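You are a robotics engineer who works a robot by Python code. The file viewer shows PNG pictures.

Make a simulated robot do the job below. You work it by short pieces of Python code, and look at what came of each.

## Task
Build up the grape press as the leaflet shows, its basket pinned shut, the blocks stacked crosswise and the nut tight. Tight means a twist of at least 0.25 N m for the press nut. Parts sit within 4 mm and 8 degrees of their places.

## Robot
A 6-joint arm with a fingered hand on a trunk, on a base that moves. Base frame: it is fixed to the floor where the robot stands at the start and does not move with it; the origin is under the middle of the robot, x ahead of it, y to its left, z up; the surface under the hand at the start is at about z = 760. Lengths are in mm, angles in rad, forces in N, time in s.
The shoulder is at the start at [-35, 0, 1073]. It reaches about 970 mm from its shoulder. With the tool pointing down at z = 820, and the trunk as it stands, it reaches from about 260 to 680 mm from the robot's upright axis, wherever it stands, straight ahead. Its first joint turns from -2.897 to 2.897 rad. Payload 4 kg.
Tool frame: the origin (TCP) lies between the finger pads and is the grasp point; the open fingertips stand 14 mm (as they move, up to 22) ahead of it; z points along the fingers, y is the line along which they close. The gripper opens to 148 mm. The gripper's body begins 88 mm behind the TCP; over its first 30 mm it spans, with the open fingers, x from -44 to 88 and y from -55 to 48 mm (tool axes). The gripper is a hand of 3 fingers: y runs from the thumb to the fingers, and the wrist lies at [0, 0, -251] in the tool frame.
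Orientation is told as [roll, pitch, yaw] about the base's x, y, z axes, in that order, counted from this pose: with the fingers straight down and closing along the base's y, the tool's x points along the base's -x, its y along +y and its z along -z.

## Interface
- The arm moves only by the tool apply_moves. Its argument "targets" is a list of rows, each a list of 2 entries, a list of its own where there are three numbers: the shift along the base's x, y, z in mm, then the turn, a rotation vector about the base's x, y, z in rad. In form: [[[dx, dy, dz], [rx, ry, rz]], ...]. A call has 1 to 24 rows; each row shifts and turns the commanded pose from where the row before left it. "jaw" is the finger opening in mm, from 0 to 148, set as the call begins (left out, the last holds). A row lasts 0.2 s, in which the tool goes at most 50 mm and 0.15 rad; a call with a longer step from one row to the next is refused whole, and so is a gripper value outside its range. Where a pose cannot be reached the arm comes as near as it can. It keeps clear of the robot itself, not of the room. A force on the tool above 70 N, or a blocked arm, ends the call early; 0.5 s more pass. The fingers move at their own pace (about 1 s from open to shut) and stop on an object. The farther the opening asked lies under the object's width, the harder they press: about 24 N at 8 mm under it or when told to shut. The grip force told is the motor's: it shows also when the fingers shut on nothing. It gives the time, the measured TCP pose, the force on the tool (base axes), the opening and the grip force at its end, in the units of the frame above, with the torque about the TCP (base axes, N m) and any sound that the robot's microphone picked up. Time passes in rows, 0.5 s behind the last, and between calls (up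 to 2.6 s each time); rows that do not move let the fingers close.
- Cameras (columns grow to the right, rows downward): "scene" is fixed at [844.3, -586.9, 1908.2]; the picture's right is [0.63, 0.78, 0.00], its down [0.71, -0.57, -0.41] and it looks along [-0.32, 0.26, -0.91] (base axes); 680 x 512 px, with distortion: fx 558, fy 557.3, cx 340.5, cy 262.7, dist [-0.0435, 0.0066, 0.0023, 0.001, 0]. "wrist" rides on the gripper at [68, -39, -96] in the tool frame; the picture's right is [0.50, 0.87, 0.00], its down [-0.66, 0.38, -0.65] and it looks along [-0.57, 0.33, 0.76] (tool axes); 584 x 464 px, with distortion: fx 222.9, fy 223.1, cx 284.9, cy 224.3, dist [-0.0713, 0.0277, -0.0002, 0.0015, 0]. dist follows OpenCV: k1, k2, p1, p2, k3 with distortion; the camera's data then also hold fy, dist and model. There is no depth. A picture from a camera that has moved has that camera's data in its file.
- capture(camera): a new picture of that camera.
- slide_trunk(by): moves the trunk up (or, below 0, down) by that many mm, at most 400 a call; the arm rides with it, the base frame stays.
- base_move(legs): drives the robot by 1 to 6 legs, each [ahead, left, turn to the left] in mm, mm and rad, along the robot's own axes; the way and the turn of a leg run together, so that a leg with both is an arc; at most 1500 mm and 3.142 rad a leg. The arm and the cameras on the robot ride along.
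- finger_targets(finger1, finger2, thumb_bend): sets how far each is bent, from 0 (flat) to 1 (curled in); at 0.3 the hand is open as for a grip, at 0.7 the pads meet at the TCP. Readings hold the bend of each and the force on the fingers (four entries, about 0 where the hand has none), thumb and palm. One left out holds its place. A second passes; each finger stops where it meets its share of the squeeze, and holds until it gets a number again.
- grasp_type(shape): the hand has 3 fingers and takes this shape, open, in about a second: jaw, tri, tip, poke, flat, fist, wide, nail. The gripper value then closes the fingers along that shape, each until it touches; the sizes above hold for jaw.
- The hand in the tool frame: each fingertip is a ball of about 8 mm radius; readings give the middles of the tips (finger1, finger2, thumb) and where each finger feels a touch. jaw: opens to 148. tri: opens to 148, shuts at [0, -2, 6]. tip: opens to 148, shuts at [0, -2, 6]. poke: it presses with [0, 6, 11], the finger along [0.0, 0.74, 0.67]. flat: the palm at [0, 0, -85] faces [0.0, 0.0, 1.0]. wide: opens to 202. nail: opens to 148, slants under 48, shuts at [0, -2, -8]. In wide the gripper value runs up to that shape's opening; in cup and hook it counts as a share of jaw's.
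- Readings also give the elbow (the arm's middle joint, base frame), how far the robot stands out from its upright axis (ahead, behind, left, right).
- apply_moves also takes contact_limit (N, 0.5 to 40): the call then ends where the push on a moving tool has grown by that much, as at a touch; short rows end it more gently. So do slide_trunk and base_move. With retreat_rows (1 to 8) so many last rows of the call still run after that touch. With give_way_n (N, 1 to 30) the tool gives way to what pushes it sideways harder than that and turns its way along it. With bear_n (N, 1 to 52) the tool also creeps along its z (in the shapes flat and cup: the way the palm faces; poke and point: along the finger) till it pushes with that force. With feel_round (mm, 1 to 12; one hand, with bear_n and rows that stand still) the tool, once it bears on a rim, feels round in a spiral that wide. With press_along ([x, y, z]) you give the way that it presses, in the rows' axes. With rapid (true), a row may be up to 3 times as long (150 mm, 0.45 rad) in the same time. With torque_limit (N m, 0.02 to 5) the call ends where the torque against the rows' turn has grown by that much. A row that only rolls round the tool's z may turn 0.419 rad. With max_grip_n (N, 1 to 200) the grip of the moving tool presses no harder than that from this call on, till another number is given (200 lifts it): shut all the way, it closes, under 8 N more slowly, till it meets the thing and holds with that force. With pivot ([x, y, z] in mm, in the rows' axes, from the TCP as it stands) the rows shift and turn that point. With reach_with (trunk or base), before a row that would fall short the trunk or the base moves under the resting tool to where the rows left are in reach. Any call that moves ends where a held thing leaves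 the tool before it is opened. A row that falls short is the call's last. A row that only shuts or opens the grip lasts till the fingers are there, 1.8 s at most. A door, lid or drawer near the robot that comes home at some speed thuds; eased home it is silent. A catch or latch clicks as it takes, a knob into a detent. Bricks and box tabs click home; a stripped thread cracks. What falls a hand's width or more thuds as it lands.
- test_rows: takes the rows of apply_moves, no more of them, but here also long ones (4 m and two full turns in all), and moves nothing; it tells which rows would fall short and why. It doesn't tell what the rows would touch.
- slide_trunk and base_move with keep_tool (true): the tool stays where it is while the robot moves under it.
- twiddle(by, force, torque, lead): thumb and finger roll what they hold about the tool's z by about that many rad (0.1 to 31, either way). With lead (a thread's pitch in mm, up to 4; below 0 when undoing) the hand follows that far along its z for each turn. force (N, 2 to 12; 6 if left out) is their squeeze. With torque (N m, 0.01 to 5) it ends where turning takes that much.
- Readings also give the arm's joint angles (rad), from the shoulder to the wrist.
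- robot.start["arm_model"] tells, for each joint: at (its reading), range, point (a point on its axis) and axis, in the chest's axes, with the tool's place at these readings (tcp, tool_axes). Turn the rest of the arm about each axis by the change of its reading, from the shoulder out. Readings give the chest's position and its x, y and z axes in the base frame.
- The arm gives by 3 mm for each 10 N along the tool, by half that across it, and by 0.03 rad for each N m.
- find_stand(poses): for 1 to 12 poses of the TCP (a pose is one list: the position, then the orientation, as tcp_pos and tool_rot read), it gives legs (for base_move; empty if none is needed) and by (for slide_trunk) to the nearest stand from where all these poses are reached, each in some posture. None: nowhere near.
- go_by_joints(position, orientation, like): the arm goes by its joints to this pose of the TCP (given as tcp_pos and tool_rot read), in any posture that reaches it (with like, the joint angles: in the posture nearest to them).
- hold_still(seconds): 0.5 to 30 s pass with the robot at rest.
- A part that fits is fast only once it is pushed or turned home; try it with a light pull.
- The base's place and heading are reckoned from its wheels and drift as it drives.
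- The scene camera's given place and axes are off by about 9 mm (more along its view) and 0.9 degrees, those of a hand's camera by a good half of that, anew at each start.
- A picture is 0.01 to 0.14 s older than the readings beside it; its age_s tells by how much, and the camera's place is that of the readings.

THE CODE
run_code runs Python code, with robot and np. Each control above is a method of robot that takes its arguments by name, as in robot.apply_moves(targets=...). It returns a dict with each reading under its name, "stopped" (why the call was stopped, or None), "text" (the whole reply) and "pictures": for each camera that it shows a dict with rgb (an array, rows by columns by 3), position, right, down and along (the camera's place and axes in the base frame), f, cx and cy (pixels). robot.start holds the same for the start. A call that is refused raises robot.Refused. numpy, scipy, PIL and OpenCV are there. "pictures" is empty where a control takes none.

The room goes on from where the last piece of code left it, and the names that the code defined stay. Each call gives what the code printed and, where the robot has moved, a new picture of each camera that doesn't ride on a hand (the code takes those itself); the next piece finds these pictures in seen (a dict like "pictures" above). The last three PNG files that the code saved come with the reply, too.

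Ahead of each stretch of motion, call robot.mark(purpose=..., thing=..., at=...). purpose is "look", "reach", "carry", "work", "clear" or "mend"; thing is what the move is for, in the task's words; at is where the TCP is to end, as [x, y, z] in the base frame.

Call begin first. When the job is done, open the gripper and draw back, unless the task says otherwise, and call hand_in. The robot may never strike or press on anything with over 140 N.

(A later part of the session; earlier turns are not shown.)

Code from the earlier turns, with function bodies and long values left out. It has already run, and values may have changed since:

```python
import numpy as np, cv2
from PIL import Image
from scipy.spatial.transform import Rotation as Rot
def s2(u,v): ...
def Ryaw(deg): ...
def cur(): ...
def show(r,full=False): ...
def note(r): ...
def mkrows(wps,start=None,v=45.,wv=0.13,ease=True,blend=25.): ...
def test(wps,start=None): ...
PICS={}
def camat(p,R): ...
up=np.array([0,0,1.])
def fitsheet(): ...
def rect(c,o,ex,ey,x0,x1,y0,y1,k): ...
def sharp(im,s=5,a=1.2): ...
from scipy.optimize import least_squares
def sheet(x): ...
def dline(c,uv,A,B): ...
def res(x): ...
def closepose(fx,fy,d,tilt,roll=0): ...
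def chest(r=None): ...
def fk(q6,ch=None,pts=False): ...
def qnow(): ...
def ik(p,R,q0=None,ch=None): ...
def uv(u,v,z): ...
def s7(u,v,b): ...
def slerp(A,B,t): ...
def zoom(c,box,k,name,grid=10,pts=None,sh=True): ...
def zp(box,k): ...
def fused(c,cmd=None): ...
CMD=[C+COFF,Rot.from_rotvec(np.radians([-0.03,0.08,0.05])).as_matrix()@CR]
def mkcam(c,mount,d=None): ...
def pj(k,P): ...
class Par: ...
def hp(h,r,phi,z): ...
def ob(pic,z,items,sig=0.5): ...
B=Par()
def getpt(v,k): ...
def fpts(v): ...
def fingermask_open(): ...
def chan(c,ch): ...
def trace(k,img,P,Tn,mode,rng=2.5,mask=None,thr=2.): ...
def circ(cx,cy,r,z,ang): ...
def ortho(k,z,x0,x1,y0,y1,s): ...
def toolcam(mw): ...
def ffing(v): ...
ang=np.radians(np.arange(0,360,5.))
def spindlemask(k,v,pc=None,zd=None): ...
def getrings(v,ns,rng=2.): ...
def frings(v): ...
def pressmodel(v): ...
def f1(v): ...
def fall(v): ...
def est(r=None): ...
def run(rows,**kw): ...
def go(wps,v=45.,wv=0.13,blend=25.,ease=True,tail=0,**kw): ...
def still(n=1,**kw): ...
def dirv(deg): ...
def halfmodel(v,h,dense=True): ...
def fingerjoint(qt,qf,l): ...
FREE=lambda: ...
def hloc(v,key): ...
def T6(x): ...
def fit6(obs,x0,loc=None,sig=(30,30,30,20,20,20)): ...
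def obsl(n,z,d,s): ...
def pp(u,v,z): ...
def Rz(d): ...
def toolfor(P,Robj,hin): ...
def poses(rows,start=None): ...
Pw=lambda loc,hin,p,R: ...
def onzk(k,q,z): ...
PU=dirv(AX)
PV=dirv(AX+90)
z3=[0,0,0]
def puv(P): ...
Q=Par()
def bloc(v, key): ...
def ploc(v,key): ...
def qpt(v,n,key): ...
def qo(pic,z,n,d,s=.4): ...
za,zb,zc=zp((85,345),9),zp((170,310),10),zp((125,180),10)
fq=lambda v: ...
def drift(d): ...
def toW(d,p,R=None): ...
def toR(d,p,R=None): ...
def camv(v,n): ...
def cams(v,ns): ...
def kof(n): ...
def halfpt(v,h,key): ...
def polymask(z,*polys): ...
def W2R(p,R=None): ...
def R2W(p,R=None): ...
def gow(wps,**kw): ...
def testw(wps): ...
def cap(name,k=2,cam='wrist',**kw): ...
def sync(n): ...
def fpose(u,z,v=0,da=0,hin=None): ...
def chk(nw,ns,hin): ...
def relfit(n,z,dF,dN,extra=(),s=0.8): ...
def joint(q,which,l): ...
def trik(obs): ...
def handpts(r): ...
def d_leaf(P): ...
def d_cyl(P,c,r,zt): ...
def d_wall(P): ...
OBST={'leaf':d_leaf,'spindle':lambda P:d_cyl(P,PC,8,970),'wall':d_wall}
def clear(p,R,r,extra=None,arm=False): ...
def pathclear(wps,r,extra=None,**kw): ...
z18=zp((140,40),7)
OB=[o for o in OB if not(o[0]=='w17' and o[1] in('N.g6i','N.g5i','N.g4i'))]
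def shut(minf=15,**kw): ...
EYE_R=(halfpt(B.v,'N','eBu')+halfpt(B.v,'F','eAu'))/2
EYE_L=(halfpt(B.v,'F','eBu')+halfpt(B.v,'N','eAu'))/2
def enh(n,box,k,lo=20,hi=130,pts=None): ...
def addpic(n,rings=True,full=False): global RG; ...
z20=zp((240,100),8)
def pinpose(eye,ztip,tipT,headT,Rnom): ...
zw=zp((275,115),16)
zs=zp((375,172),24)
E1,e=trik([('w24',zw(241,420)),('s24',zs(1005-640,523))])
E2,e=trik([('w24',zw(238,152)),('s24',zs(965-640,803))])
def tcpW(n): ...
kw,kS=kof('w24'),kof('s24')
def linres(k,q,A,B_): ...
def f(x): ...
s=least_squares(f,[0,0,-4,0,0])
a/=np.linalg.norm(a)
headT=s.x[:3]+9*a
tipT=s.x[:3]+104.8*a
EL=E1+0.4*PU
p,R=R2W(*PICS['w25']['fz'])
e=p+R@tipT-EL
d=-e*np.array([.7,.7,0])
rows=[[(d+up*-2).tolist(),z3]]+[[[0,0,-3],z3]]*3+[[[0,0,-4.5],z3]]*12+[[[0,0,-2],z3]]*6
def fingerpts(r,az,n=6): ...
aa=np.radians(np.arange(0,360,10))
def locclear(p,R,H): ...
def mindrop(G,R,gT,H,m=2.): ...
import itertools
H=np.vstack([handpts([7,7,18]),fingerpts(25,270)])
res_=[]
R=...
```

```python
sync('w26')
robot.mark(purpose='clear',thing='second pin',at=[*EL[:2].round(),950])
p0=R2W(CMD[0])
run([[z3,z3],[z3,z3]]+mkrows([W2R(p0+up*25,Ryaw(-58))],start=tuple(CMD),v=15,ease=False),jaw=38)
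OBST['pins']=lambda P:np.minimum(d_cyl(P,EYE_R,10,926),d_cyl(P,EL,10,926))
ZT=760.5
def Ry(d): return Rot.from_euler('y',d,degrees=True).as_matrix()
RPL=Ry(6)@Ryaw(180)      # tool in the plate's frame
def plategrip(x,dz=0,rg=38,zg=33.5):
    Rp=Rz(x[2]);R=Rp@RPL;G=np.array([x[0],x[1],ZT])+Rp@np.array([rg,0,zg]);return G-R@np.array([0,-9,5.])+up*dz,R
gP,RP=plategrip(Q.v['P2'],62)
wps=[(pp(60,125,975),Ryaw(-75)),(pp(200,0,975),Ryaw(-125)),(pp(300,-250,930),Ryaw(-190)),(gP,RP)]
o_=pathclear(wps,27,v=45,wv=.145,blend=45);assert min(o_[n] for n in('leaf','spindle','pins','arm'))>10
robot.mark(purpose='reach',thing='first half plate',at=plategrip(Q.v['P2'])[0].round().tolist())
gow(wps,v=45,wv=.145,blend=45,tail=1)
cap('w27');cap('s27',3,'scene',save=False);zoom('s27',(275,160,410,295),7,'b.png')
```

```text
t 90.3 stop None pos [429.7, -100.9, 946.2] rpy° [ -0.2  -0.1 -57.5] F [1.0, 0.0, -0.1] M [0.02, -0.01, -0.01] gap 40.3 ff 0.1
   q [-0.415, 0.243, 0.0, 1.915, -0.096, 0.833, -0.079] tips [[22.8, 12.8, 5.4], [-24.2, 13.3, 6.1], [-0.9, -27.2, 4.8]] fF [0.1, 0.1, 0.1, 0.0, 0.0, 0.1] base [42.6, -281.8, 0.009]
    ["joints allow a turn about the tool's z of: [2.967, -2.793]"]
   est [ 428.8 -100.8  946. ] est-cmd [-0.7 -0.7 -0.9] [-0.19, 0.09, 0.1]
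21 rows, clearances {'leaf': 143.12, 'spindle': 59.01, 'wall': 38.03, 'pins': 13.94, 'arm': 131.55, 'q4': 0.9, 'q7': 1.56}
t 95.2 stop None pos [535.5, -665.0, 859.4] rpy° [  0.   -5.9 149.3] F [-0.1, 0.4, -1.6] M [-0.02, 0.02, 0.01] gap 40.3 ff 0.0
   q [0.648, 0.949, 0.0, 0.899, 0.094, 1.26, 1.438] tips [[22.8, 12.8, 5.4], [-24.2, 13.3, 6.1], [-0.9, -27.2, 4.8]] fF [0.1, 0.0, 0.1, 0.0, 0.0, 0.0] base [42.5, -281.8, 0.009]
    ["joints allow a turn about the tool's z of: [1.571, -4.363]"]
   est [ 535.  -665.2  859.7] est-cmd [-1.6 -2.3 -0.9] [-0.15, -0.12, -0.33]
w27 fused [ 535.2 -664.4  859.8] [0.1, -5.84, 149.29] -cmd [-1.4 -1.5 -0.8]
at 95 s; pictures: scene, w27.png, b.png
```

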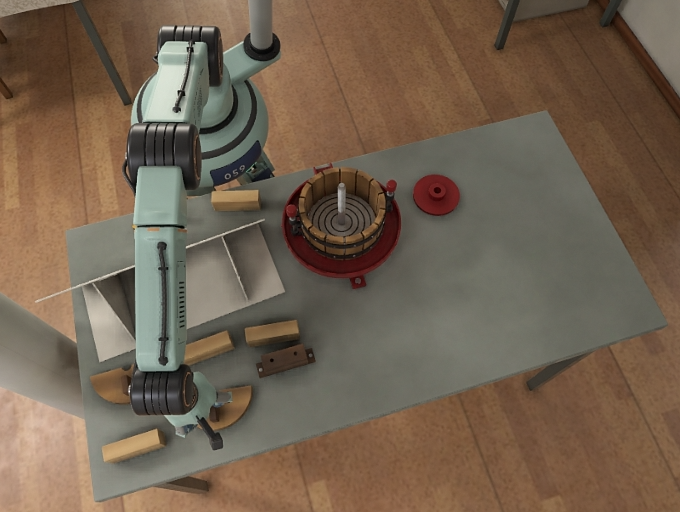

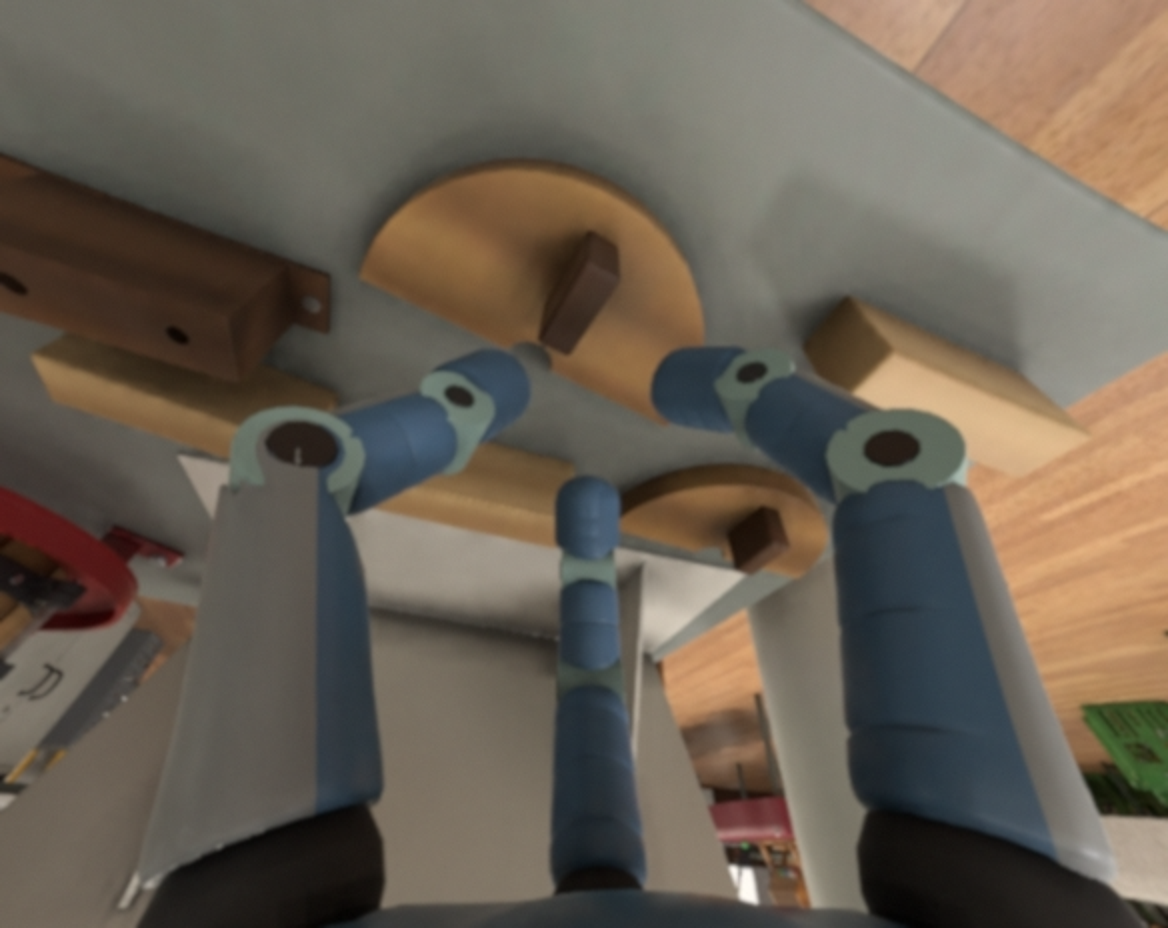

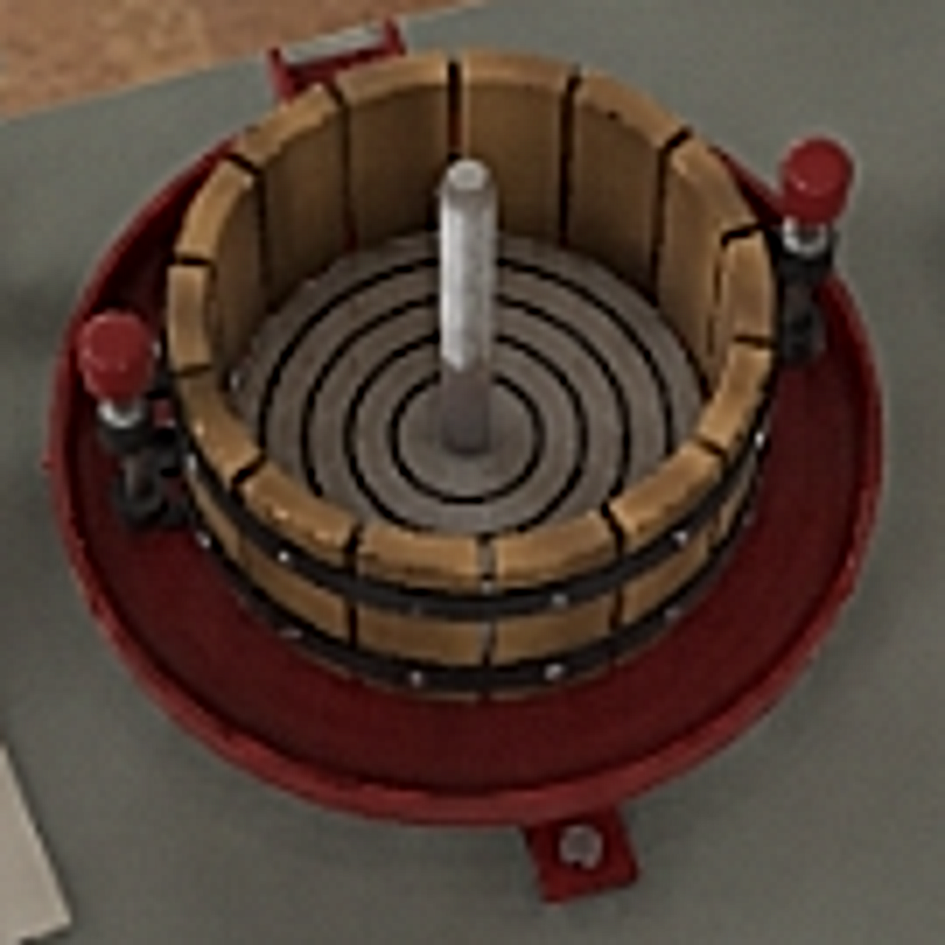

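```python
def platemodel(v,dense=True):
    R,t,r0,r1,w_,h=v['pl'];a=np.radians(np.linspace(-89.5,89.5,37))
    P=list(np.c_[R*np.cos(a),R*np.sin(a),np.full(37,t)])+[[0.5,y,t] for y in np.linspace(-R,R,25) if abs(y)>11]
    P+=[[x,y,z] for x in(r0,r1) for y in(-w_/2,w_/2) for z in(t,h)];return np.array(P)
def place(x,P,z=None): return np.array([x[0],x[1],ZT if z is None else z])+np.atleast_2d(P)@Rz(x[2]).T
k=kof('w27')
zoom('w27',(170,70,370,230),7,'a.png',pts=pj(k,place(Q.v['P2'],platemodel(Q.v))))
zoom('w27',(290,140,560,300),6,'b.png',pts=pj(k,np.vstack([place(Q.v['P1'],platemodel(Q.v)),[qpt(Q.v,'D',a+b_+c_) for a in'+-' for b_ in'nf' for c_ in'tb']])))
zoom('w19',(0,50,300,300),5,'c.png')
```

```text
at 95 s; pictures: a.png, b.png, c.png
```

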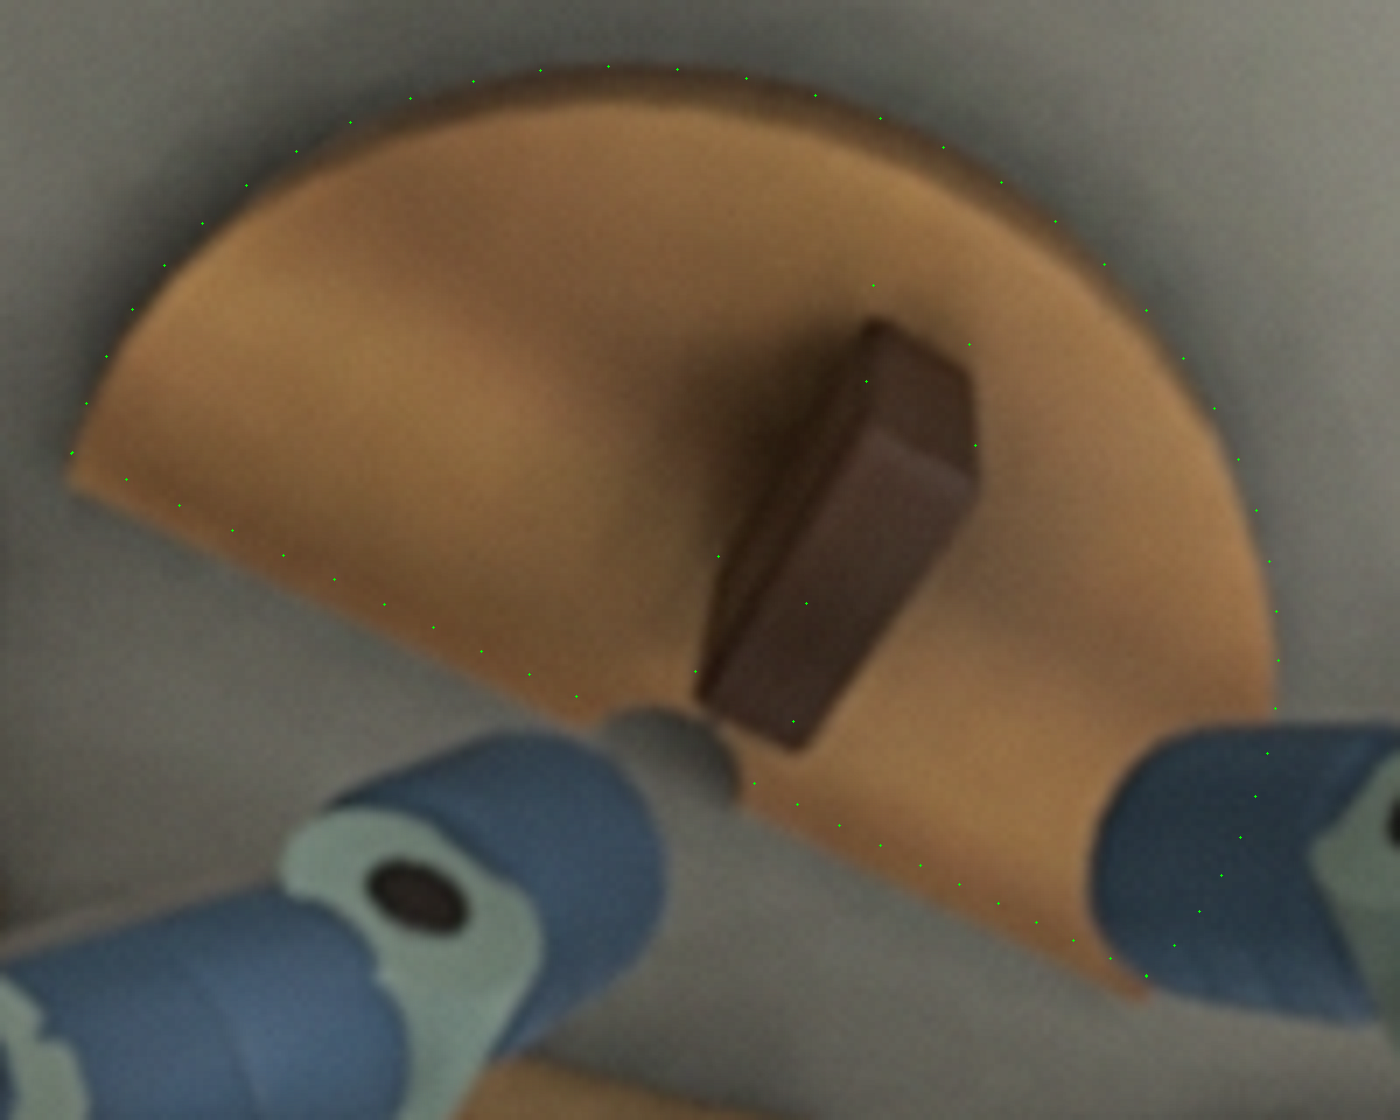

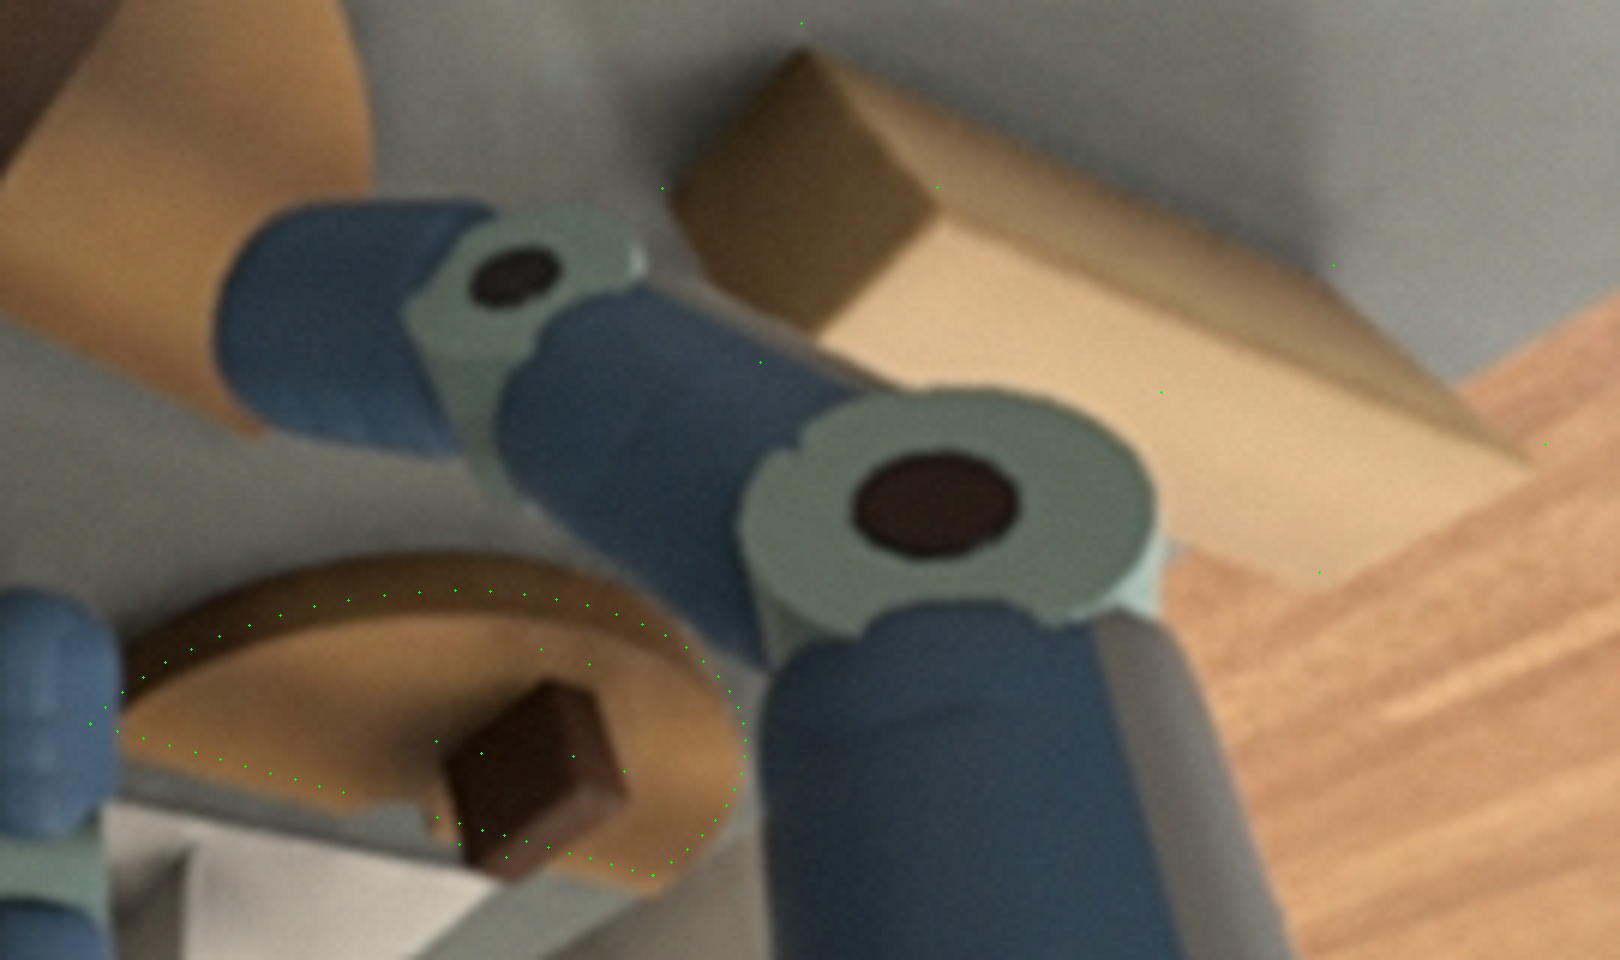

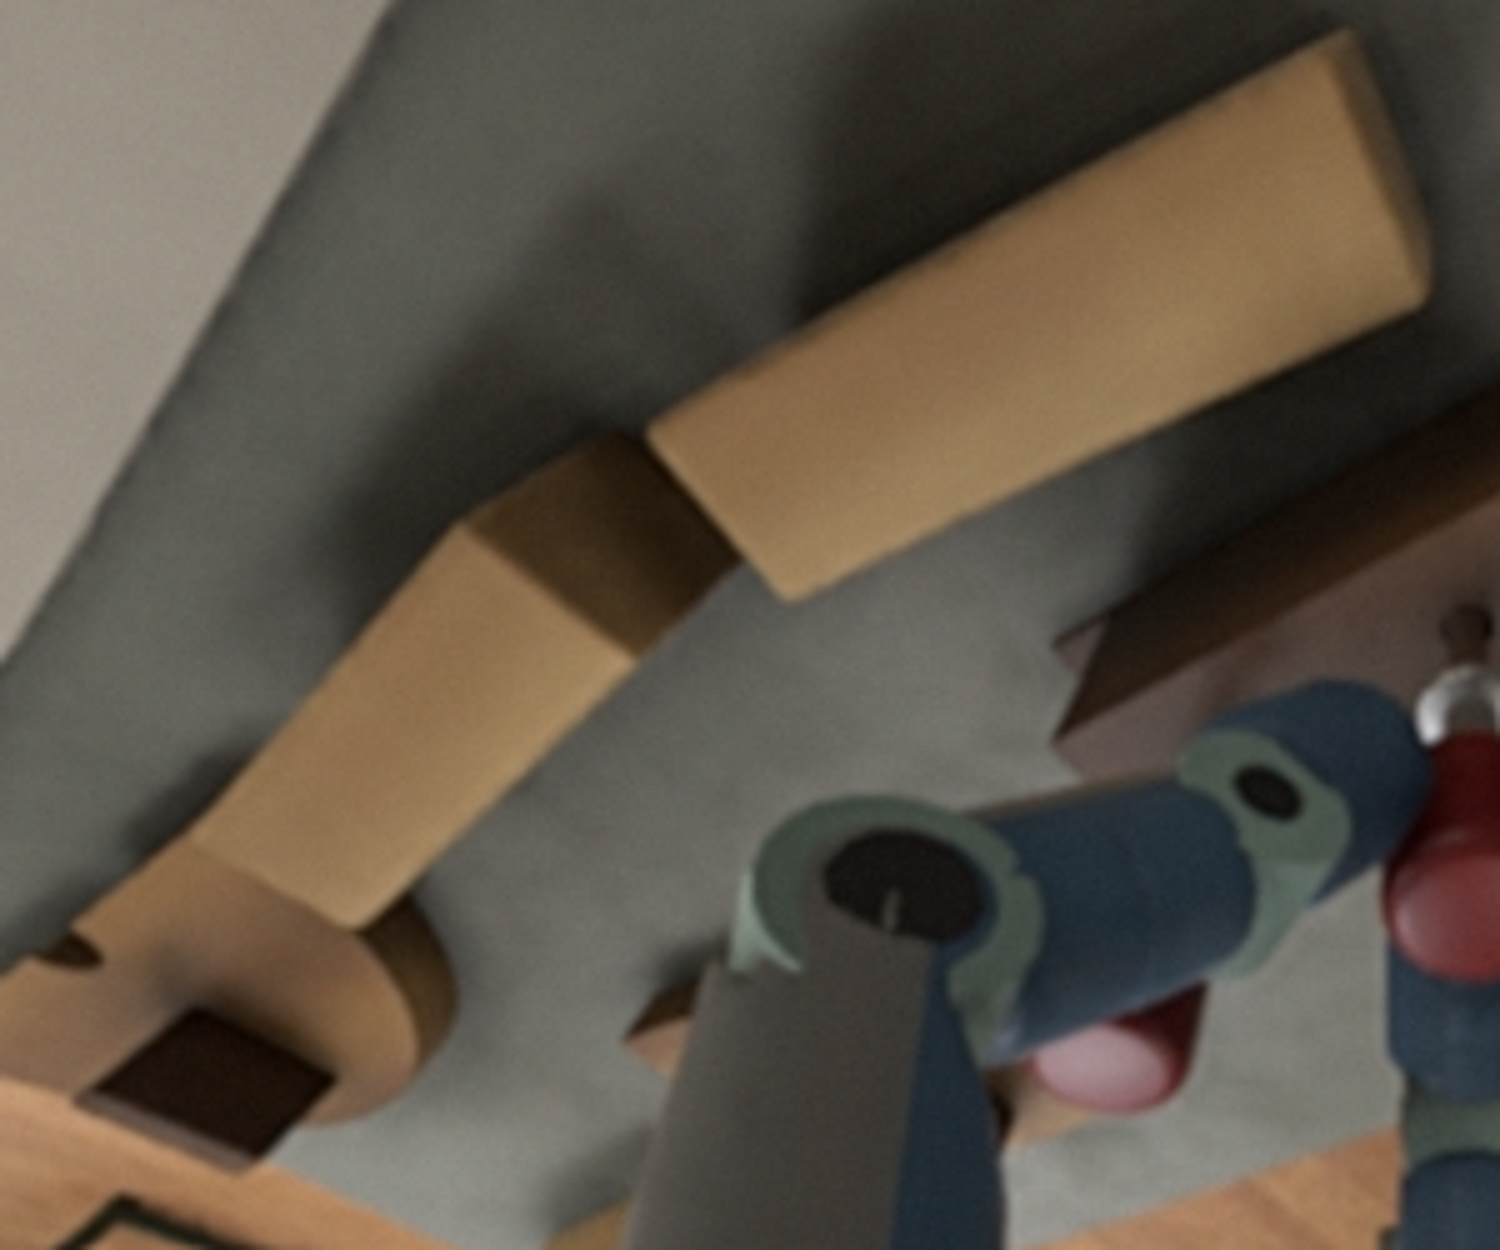

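```python
for n in Q.v: B.add(n,Q.v[n])
B.sig['pl']=np.array([5,4,8,8,5,10.])
def qpt(v,n,key):
    x=v[n];return np.array([x[0],x[1],v.get('zt',[ZT])[0]])+Rz(x[2])@(ploc if n[0]=='P' else bloc)(v,key)
def getpt(v,k):
    if ':' in k: return qpt(v,*k.split(':'))
    return halfpt(v,*k.split('.')) if '.' in k else v[k]
def qb(pic,z,n,d,s): ob(pic,z,{n+':'+k:q for k,q in d.items()},s)
qb('s0',za,'D',{'-nt':(152,913),'+nt':(648,752),'+ft':(676,888),'-ft':(176,1052),'+fb':(730,908),'-fb':(245,1064)},.45)
qb('s0',zb,'B',{'-nt':(64,388),'+nt':(572,202),'-ft':(103,520),'+fb':(648,385),'-fb':(150,567)},.45)
qb('s0',zb,'C',{'-nt':(750,184),'+nt':(1268,98),'-ft':(768,318),'-fb':(800,372)},.45)
qb('s0',zc,'A',{'-nt':(870,112),'+nt':(1337,99),'+ft':(1331,207),'-ft':(862,220),'-fb':(898,308),'+fb':(1352,298)},.45)
qb('w3',s2,'A',{'-nt':(88,102),'+nt':(276,118),'+ft':(290,175),'-ft':(120,164),'+nb':(304,113),'+fb':(319,163)},.9)
qb('s0',za,'P1',{'c-t':(46,287),'c+t':(700,99),'-nt':(328,283),'+nt':(378,268),'+ft':(397,420),'-ft':(347,433),'+fb':(440,440)},.5)
qb('s0',za,'P2',{'c-t':(822,472),'c+t':(1497,366),'-nt':(1117,517),'+nt':(1173,511),'+ft':(1178,672),'-ft':(1123,680),'+fb':(1205,687)},.5)
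zE=zp((170,70),7);zF=zp((290,140),6);zG=zp((0,50),5)
qb('w27',zE,'P2',{'c+t':(66,482),'c-t':(1148,1003),'+ft':(872,425),'-ft':(980,492),'+nt':(695,695),'-nt':(797,757),'+fb':(873,314),'-fb':(970,375)},.6)
qb('w27',zF,'P1',{'c-t':(655,896),'+fb':(548,680),'-fb':(594,692),'+ft':(580,785),'-ft':(628,797),'+nt':(470,868),'-nt':(512,882),'+nb':(443,770)},.7)
qb('w27',zF,'D',{'+ft':(940,210),'+fb':(806,44),'+nb':(665,205),'-ft':(1538,467),'-nt':(1322,595)},.8)
qb('w19',zG,'C',{'-nt':(645,433),'-ft':(788,604),'+ft':(1430,304),'+nt':(1335,45),'+nb':(1352,28)},.8)
qb('w19',zG,'B',{'+nt':(462,525),'+ft':(640,660),'-ft':(350,932),'-nt':(193,842),'+nb':(600,430)},.8)
qb('w19',zG,'P1',{'+nb':(197,1008),'+fb':(336,1080),'+ft':(250,1165),'+nt':(82,1095)},.8)
qb('w18',z18,'C',{'-nt':(123,558),'-ft':(278,768),'+ft':(1024,398),'+nt':(905,110)},.8)
qb('w18',z18,'B',{'+ft':(93,836),'+fb':(212,718)},.8)
ob('w19',s2,{'bolt':(643,271)},.6)
ARC=[('w27','P2',1,[zE(*q) for q in((120,350),(250,215),(400,135),(620,105),(850,155),(1050,265),(1210,435),(1275,680))]),('w27','P2',0,[zE(*q) for q in((620,62),(800,92),(480,85))]),
     ('w27','P1',1,[zF(*q) for q in((200,665),(330,622),(470,612),(600,630))]),('w27','P1',0,[zF(*q) for q in((200,598),(330,558),(470,550))]),
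     ('s0','P1',1,[za(*q) for q in((100,390),(230,495),(400,515),(580,410),(680,255))]),('s0','P2',1,[za(*q) for q in((865,600),(990,730),(1150,762),(1350,690),(1470,520))])]
def farc(v):
    out=[]
    for pic,n,top,qs in ARC:
        k=camv(v,pic);a=np.radians(np.linspace(-90,90,91));Rr=v['pl'][0]
        c_=pj(k,place(v[n],np.c_[Rr*np.cos(a),Rr*np.sin(a),np.full(91,v['pl'][1]*top)],v['zt'][0]))
        for q in qs:
            i=min(np.argmin(np.linalg.norm(c_-q,axis=1)),89);t=c_[i+1]-c_[i];out.append((q-c_[i])@np.array([t[1],-t[0]])/np.linalg.norm(t)/.6)
    return [out]
_fall=fall
def fall2(v): return _fall(v)+farc(v)
for n in('w19','w27'): B.add('d'+n,np.zeros(6),[.5,.5,.5,.07,.07,.07])
import time;t0=time.time();B.solve(fall2,FREE());print(time.time()-t0)
B.show(['mw','ms','st2','dw27','zt','zf','zd','sp','N','F','blk','pl','A','B','C','D','P1','P2'])
for o__,r in zip(OB,fpts(B.v)):
    if np.abs(r).max()>2 and ':' in o__[1]: print(o__[:2],r*o__[3])
print(np.array(farc(B.v)))
```

```text
41.10261797904968
mw [-5.44, -4.12, 6.23, 0.11, -0.24, 0.13] ± [0.16, 1.05, 1.18, 0.04, 0.04, 0.04]
ms [-0.97, -3.58, -5.4, 0.21, 0.52, 0.77] ± [1.86, 2.27, 1.83, 0.1, 0.08, 0.06]
st2 [-0.13, -1.24, 0.28, 0.04, -0.01, -0.29] ± [0.38, 0.39, 0.3, 0.05, 0.06, 0.06]
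dw27 [-0.03, -0.03, 0.27, 0.01, 0.02, -0.03] ± [0.4, 0.39, 0.4, 0.07, 0.07, 0.06]
zt [760.72] ± [1.49]
zf [810.6] ± [1.49]
zd [814.88] ± [1.54]
sp [386.7, -201.15, 968.54] ± [0.3, 0.3, 1.57]
N [387.34, -200.19, 156.39] ± [0.3, 0.3, 0.1]
F [386.68, -200.28, -23.63] ± [0.36, 0.33, 0.16]
blk [108.86, 29.3, 41.58] ± [0.33, 0.23, 0.51]
pl [76.08, 16.57, 28.01, 62.12, 11.73, 43.31] ± [0.29, 0.52, 0.42, 0.35, 0.29, 0.57]
A [169.67, -342.0, 51.85] ± [0.57, 0.57, 0.31]
B [422.02, -599.03, 71.77] ± [0.69, 0.6, 0.25]
C [485.41, -471.53, 60.07] ± [0.54, 0.49, 0.2]
D [494.94, -818.72, 68.47] ± [0.89, 0.78, 0.24]
P1 [345.32, -747.8, -23.1] ± [0.95, 0.72, 0.37]
P2 [503.79, -636.76, -30.94] ± [0.72, 0.57, 0.21]
('w27', 'P2:+nt') [0.3 1.5]
('w27', 'P1:+fb') [-0.4 -1.5]
('w27', 'P1:+nb') [-0.2 -1.9]
('w19', 'B:+nb') [ 2.5 -0.8]
[[-0.6 -0.1 -0.7 -0.   1.8  1.6 -0.9  0.1 -0.1  1.7  0.8 -0.7 -1.5 -0.9 -0.9 -1.  -0.8 -0.4  2.4  2.  -0.3  1.2  1.3  0.9 -0.5 -0.6 -1.   0.4]]
at 95 s; pictures: none, as the robot has not moved
```

```python
ZT=B.v['zt'][0];PC=np.array([*B.v['pc'],0]);NC=np.r_[(B.v['N'][:2]+B.v['F'][:2])/2,0]
CMD[0],CMD[1]=W2R(*tcpW('w27'))
gP,RP=plategrip(B.v['P2'],0,39.5,37.3);print(gP)
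gow([(gP+up*20,RP),(gP,RP)],v=18,blend=5)
print('err',R2W(est()[0])-gP)
r=shut(minf=9,max_grip_n=12)
cap('w28')
```

```text
[ 533.5 -665.1  803. ]
t 96.6 stop None pos [537.4, -662.6, 804.0] rpy° [  0.   -5.9 149.4] F [-0.2, 0.1, 0.1] M [0.0, 0.04, -0.01] gap 40.3 ff 0.1
   q [0.635, 1.026, 0.0, 0.909, 0.098, 1.173, 1.442] tips [[22.8, 12.8, 5.4], [-24.2, 13.3, 6.1], [-0.9, -27.2, 4.8]] fF [0.0, 0.1, 0.0, 0.0, 0.0, 0.1] base [42.6, -281.8, 0.009]
    ["joints allow a turn about the tool's z of: [1.571, -4.363]"]
   est [ 536.7 -662.5  803.9] est-cmd [1.1 1.2 0.9] [-0.06, -0.12, -0.01]
err [1.1 1.2 0.9]
t 98.5 stop None pos [538.2, -662.6, 803.1] rpy° [  0.   -5.9 149.4] F [0.5, -0.7, 0.1] M [0.0, 0.03, 0.0] gap 21.7 ff 12.4
   q [0.634, 1.026, 0.0, 0.909, 0.098, 1.171, 1.442] tips [[5.5, 4.7, 3.4], [-7.0, 5.4, 3.1], [-0.4, -21.1, 4.7]] fF [6.2, 0.0, 0.0, 0.0, 6.1, 0.1] base [42.6, -281.8, 0.009]
    ['mean force: [-0.2, -0.17, -0.26]', 'touch: [[2.3, 0.0, 2.5], -, [-0.1, -16.3, 5.2]]', "joints allow a turn about the tool's z of: [1.571, -4.363]"]
   est [ 537.5 -662.4  803.3] est-cmd [1.9 1.3 0.4] [-0.09, -0.16, 0.02]
w28 fused [ 537.4 -661.9  803.2] [0.06, -5.79, 149.35] -cmd [1.8 1.8 0.3]
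at 98 s; pictures: scene, w28.png
```

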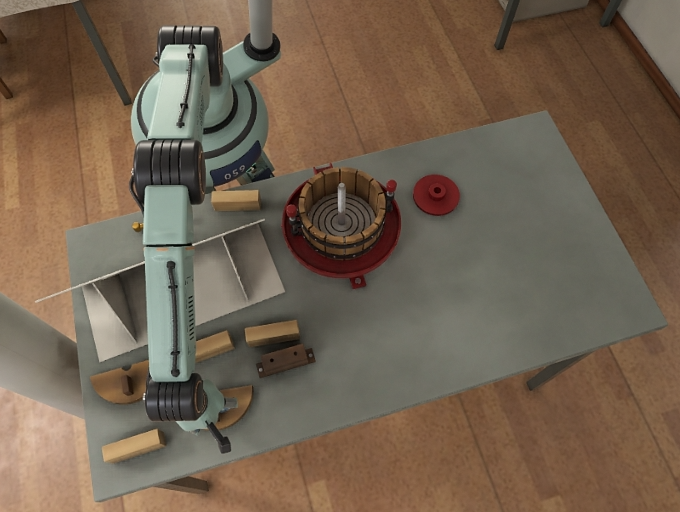

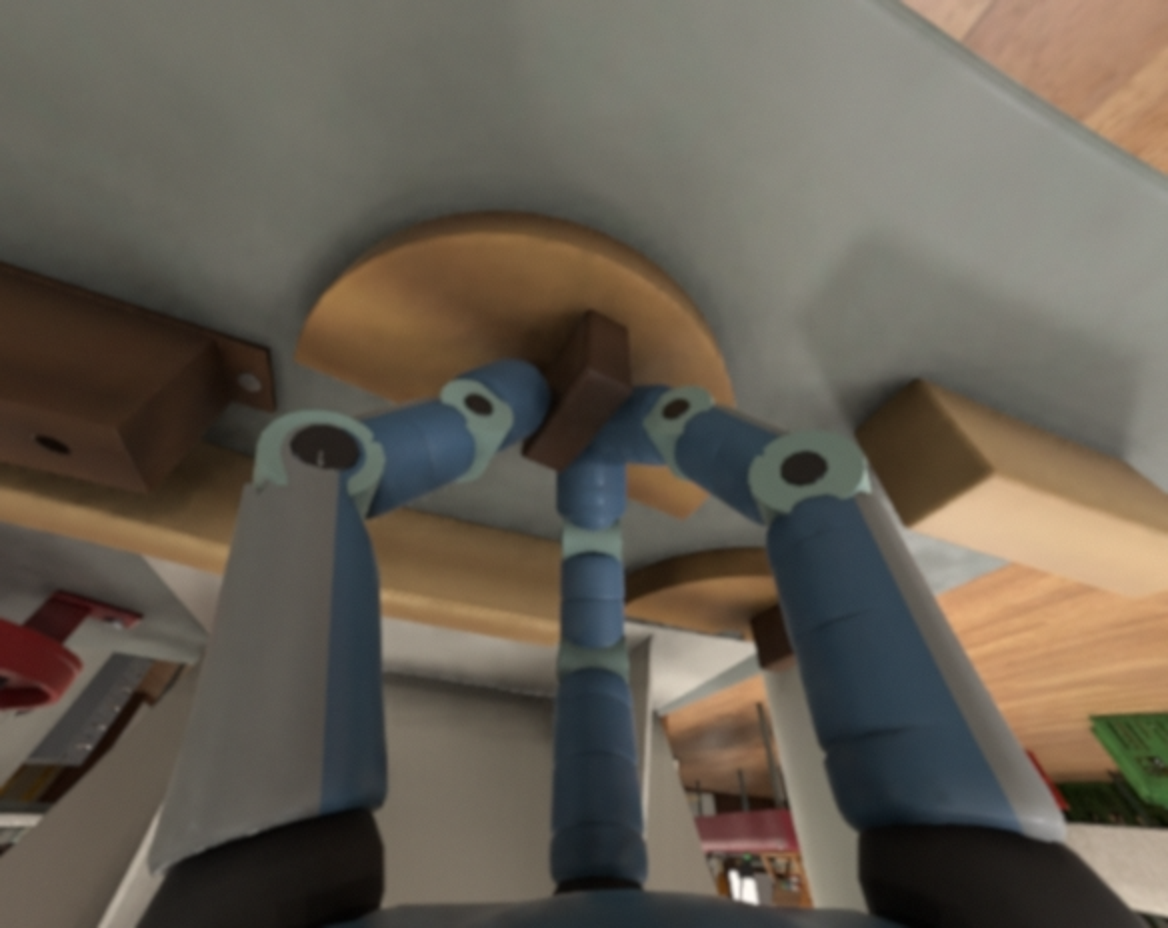

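```python
robot.mark(purpose='carry',thing='first half plate',at=pp(40,-9,885).round().tolist())
go([(CMD[0]+up*60,None)],v=16,tail=2)
cap('w29',save=False)
k=kof('w28');P=place(B.v['P2'],platemodel(B.v))
Image.fromarray(np.hstack([zoom('w28',(135,90,385,280),4,None,pts=pj(k,P)),zoom('w29',(135,90,385,280),4,None,pts=pj(k,P))])).save('a.png')
```

```text
t 100.0 stop None pos [538.1, -662.7, 864.5] rpy° [  0.   -5.9 149.4] F [0.2, 0.2, -1.3] M [-0.01, 0.0, 0.02] gap 19.6 ff 12.0
   q [0.644, 0.944, 0.0, 0.897, 0.094, 1.269, 1.442] tips [[4.9, 4.3, 3.7], [-6.1, 4.3, 2.3], [-0.4, -21.1, 4.7]] fF [9.5, 0.0, 0.0, 0.0, 9.2, 0.0] base [42.6, -281.8, 0.009]
    ['mean force: [-0.37, -0.01, -1.7]', 'touch: [[2.1, 1.3, 4.2], -, [-0.6, -17.0, 5.6]]', "joints allow a turn about the tool's z of: [1.571, -4.363]"]
   est [ 537.1 -662.7  864.2] est-cmd [1.5 1.  1.2] [-0.05, -0.06, 0.02]
w29 fused [ 537.  -662.2  863.8] [0.1, -5.85, 149.38] -cmd [1.5 1.5 0.8]
at 100 s; pictures: scene, a.png
```

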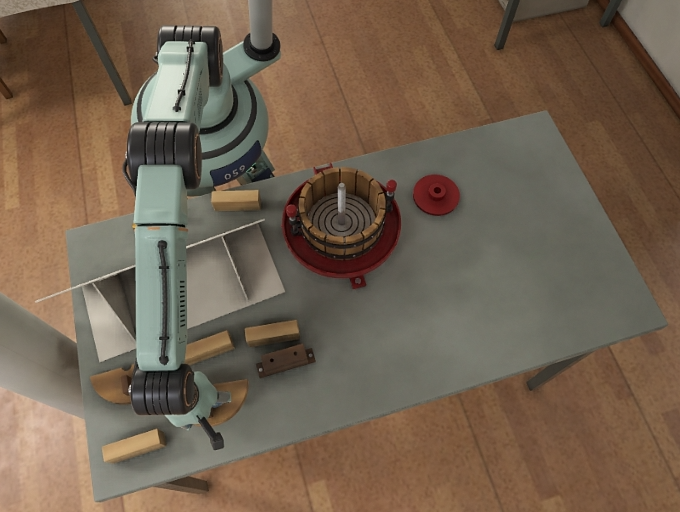

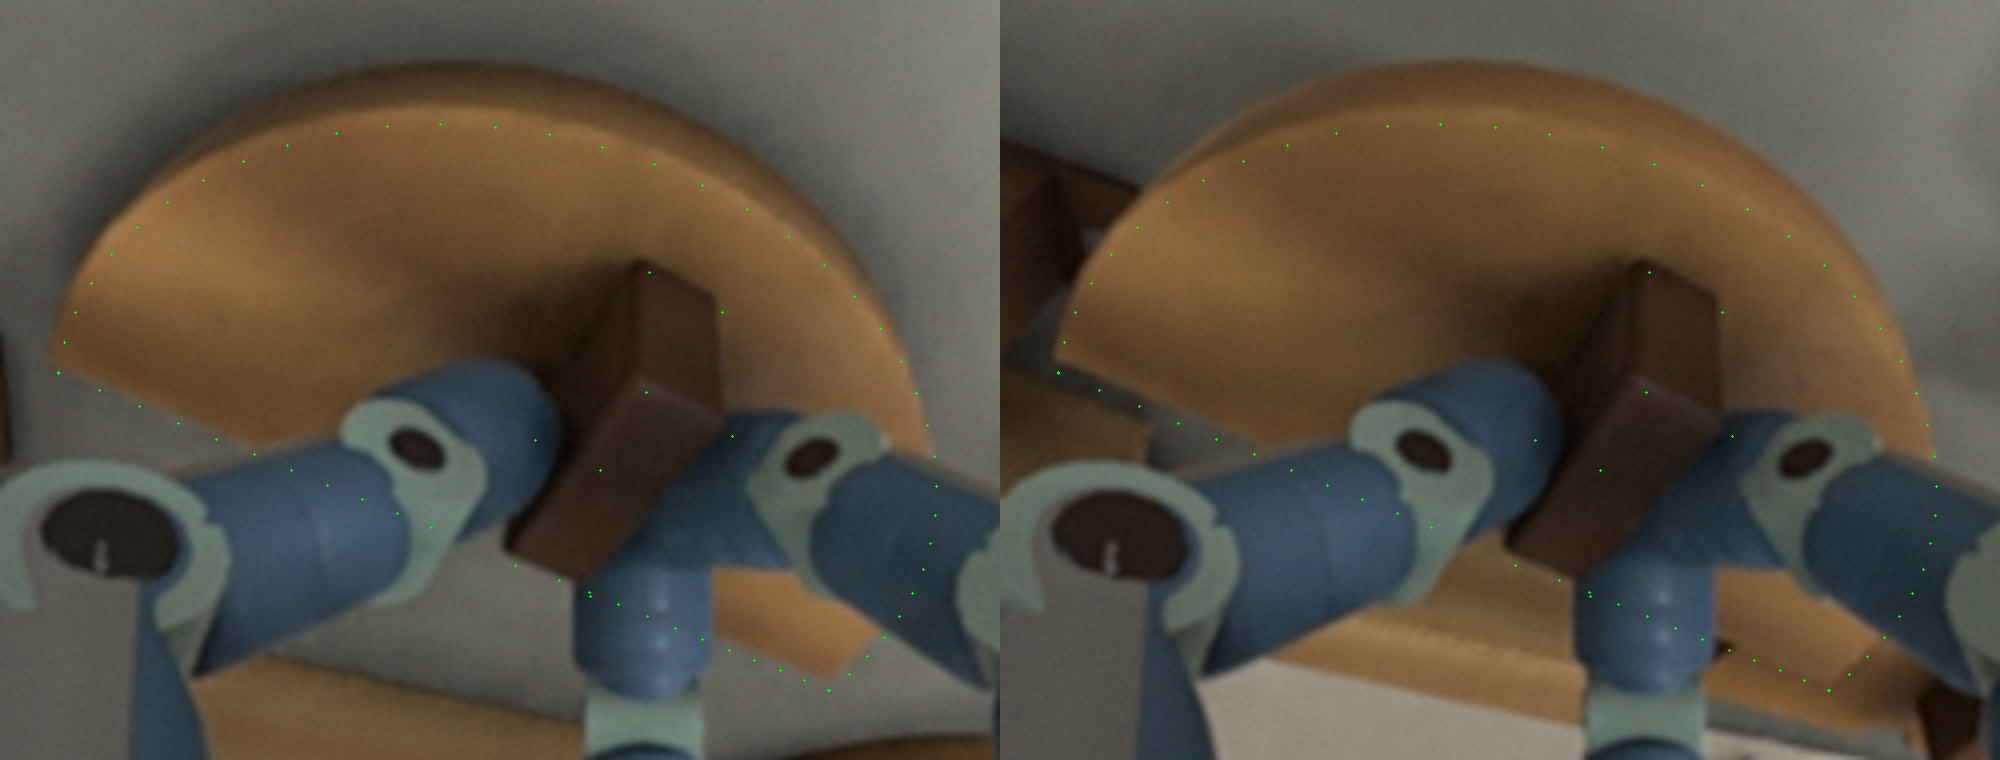

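```python
def fitplate(n,z,pts,arct,arcb,x0,sig=(30,30,30,10,10,10)):
    k=kof(n);x0=np.array(x0,float);a=np.radians(np.linspace(-90,90,181));Rr,t=B.v['pl'][:2]
    def f(x):
        T=T6(x);r=[(pj(k,x[:3]+T@ploc(B.v,key))[0]-z(*q))/.6 for key,q in pts.items()]
        for zz,qs in((t,arct),(0,arcb)):
            c_=pj(k,x[:3]+np.c_[Rr*np.cos(a),Rr*np.sin(a),np.full(181,zz)]@T.T)
            for q in qs:
                q=np.array(z(*q));i=min(np.argmin(np.linalg.norm(c_-q,axis=1)),179);tt=c_[i+1]-c_[i];r.append([(q-c_[i])@np.array([tt[1],-tt[0]])/np.linalg.norm(tt)/.6])
        return np.concatenate(r+[(x-x0)/np.array(sig)])
    s=least_squares(f,x0,loss='soft_l1',f_scale=2,diff_step=1e-5);print('fit',s.x.round(2).tolist(),'rms',np.sqrt((s.fun[:-6]**2).mean()).round(2),'sd',np.sqrt(np.diag(np.linalg.inv(s.jac.T@s.jac))).round(2).tolist());return s.x
zH=zp((135,90),4)
pts=dict([('c+t',(52,356)),('c-t',(828,680)),('+ft',(638,377)),('-ft',(722,418)),('+nt',(500,545)),('-nt',(577,580)),('+fb',(641,256)),('-fb',(716,298))])
at=((100,245),(250,140),(460,103),(650,140),(800,235),(900,365));ab=((330,78),(470,59),(650,97))
x=fitplate('w29',zH,pts,at,ab,[*B.v['P2'][:2],ZT+60.5,0.01,0.01,-31]);print('P2',B.v['P2'],ZT+60.5)
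x=fitplate('w29',zH,pts,at,ab,[*B.v['P2'][:2],ZT+60.5,0.01,0.01,-31],(30,30,1,.5,.5,10))
p,R=tcpW('w29');HP1=(R.T@(x[:3]-p),R.T@T6(x));print(HP1[0],HP1[1].round(3).tolist())
```

```text
fit [505.15, -636.25, 819.65, -0.44, -0.4, -30.89] rms 1.16 sd [0.21, 0.24, 0.39, 0.26, 0.32, 0.22]
P2 [ 503.8 -636.8  -30.9] 821.2192634353368
fit [505.14, -636.19, 819.83, -0.39, -0.24, -30.91] rms 1.17 sd [0.2, 0.23, 0.36, 0.24, 0.27, 0.21]
[-35.   -8.3  47.8] [[0.994, 0.001, -0.106], [0.0, -1.0, -0.006], [-0.106, 0.006, -0.994]]
at 100 s; pictures: none, as the robot has not moved
```

```python
AX=-23.4;PU=dirv(AX);PV=dirv(AX+90)
def plx(hin):
    a=np.radians(np.linspace(-88,88,25));P=[[75*np.cos(t),75*np.sin(t),z] for t in a for z in(1,15)]+[[1.5,y,z] for y in np.r_[-75:-12:6,13:76:6] for z in(1,15)]+[[12*np.cos(t),12*np.sin(t),z] for t in a[::3] for z in(1,15)]
    return np.c_[np.array(P)@hin[1].T+hin[0],np.ones(len(P))]
def platepose(hin,side,z,out=1.2,lat=-0.7):
    th=AX if side>0 else AX-180;return toolfor(PC+dirv(th)*out+dirv(th+90)*lat+up*z,Rz(th),hin)
for z in(850,845,842,840,838,835): print(z,{k:round(v,1) for k,v in clear(*platepose(HP1,1,z),[6.5,6.5,21]).items()},round(clear(*platepose(HP1,1,z),[6.5,6.5,29])['wall'],1))
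sync('w29')
wps=[toolfor(pp(250,-270,915),Rz(-29),HP1),toolfor(pp(130,-40,950),Rz(-24),HP1),platepose(HP1,1,945,35),platepose(HP1,1,938,4),platepose(HP1,1,908,1.5)]
o_=pathclear(wps,[6.5,6.5,21],plx(HP1),v=30,blend=14)
```

```text
850 {'leaf': 105.4, 'spindle': 13.3, 'wall': 5.9, 'pins': 60.1} 5.9
845 {'leaf': 105.5, 'spindle': 10.0, 'wall': 2.5, 'pins': 59.4} 2.5
842 {'leaf': 105.6, 'spindle': 7.1, 'wall': 0.9, 'pins': 59.2} 0.9
840 {'leaf': 105.7, 'spindle': 5.3, 'wall': -0.6, 'pins': 59.2} -0.6
838 {'leaf': 105.8, 'spindle': 3.5, 'wall': -1.9, 'pins': 59.2} -1.9
835 {'leaf': 106.0, 'spindle': 1.1, 'wall': -3.0, 'pins': 59.2} -3.0
20 rows, clearances {'leaf': 83.93, 'spindle': 2.45, 'wall': 9.07, 'pins': 20.72, 'arm': 139.11, 'q4': 0.93, 'q7': 0.95}
at 100 s; pictures: none, as the robot has not moved
```

```python
gow(wps,v=30,blend=14,tail=1)
cap('w30');cap('s30',3,'scene',save=False)
p,R=tcpW('w30');print('plate',puv(p+R@HP1[0]))
k=kof('w30');pts_=np.vstack([Pw(platemodel(B.v),HP1,p,R),circ(*NC[:2],80.5,899.6,ang),circ(*PC[:2],6,B.v['sp'][2],ang[::6])])
zoom('w30',(100,60,500,400),4,'a.png',pts=pj(k,pts_))
zoom('s30',(275,160,410,295),7,'b.png',pts=pj(kof('s30'),pts_))
```

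```text
t 104.5 stop None pos [420.1, -224.9, 950.2] rpy° [ -0.2  -6.1 157.2] F [0.2, -0.2, -0.9] M [-0.02, -0.01, -0.05] gap 19.0 ff 12.0
   q [-0.094, 0.185, 0.0, 1.977, 0.051, 0.904, 2.044] tips [[5.7, 2.5, 4.6], [-6.1, 4.3, 2.3], [-0.4, -21.1, 4.7]] fF [9.6, 8.5, 0.1, 0.0, 10.8, 0.0] base [42.6, -281.8, 0.009]
    ['touch: [[3.6, -0.1, 3.7], [-3.7, 0.7, 3.0], [0.3, -16.1, 5.1]]', "joints allow a turn about the tool's z of: [0.873, -5.061]"]
   est [ 419.8 -224.8  950.3] est-cmd [-1.1  0.2 -1.1] [-0.04, 0.05, 0.15]
w30 fused [ 420.4 -224.5  950.7] [-0.2, -6.1, 157.08] -cmd [-0.7  0.8 -1. ]
plate [  0.8  -0.6 907.3]
at 105 s; pictures: scene, w30.png, a.png, b.png
```

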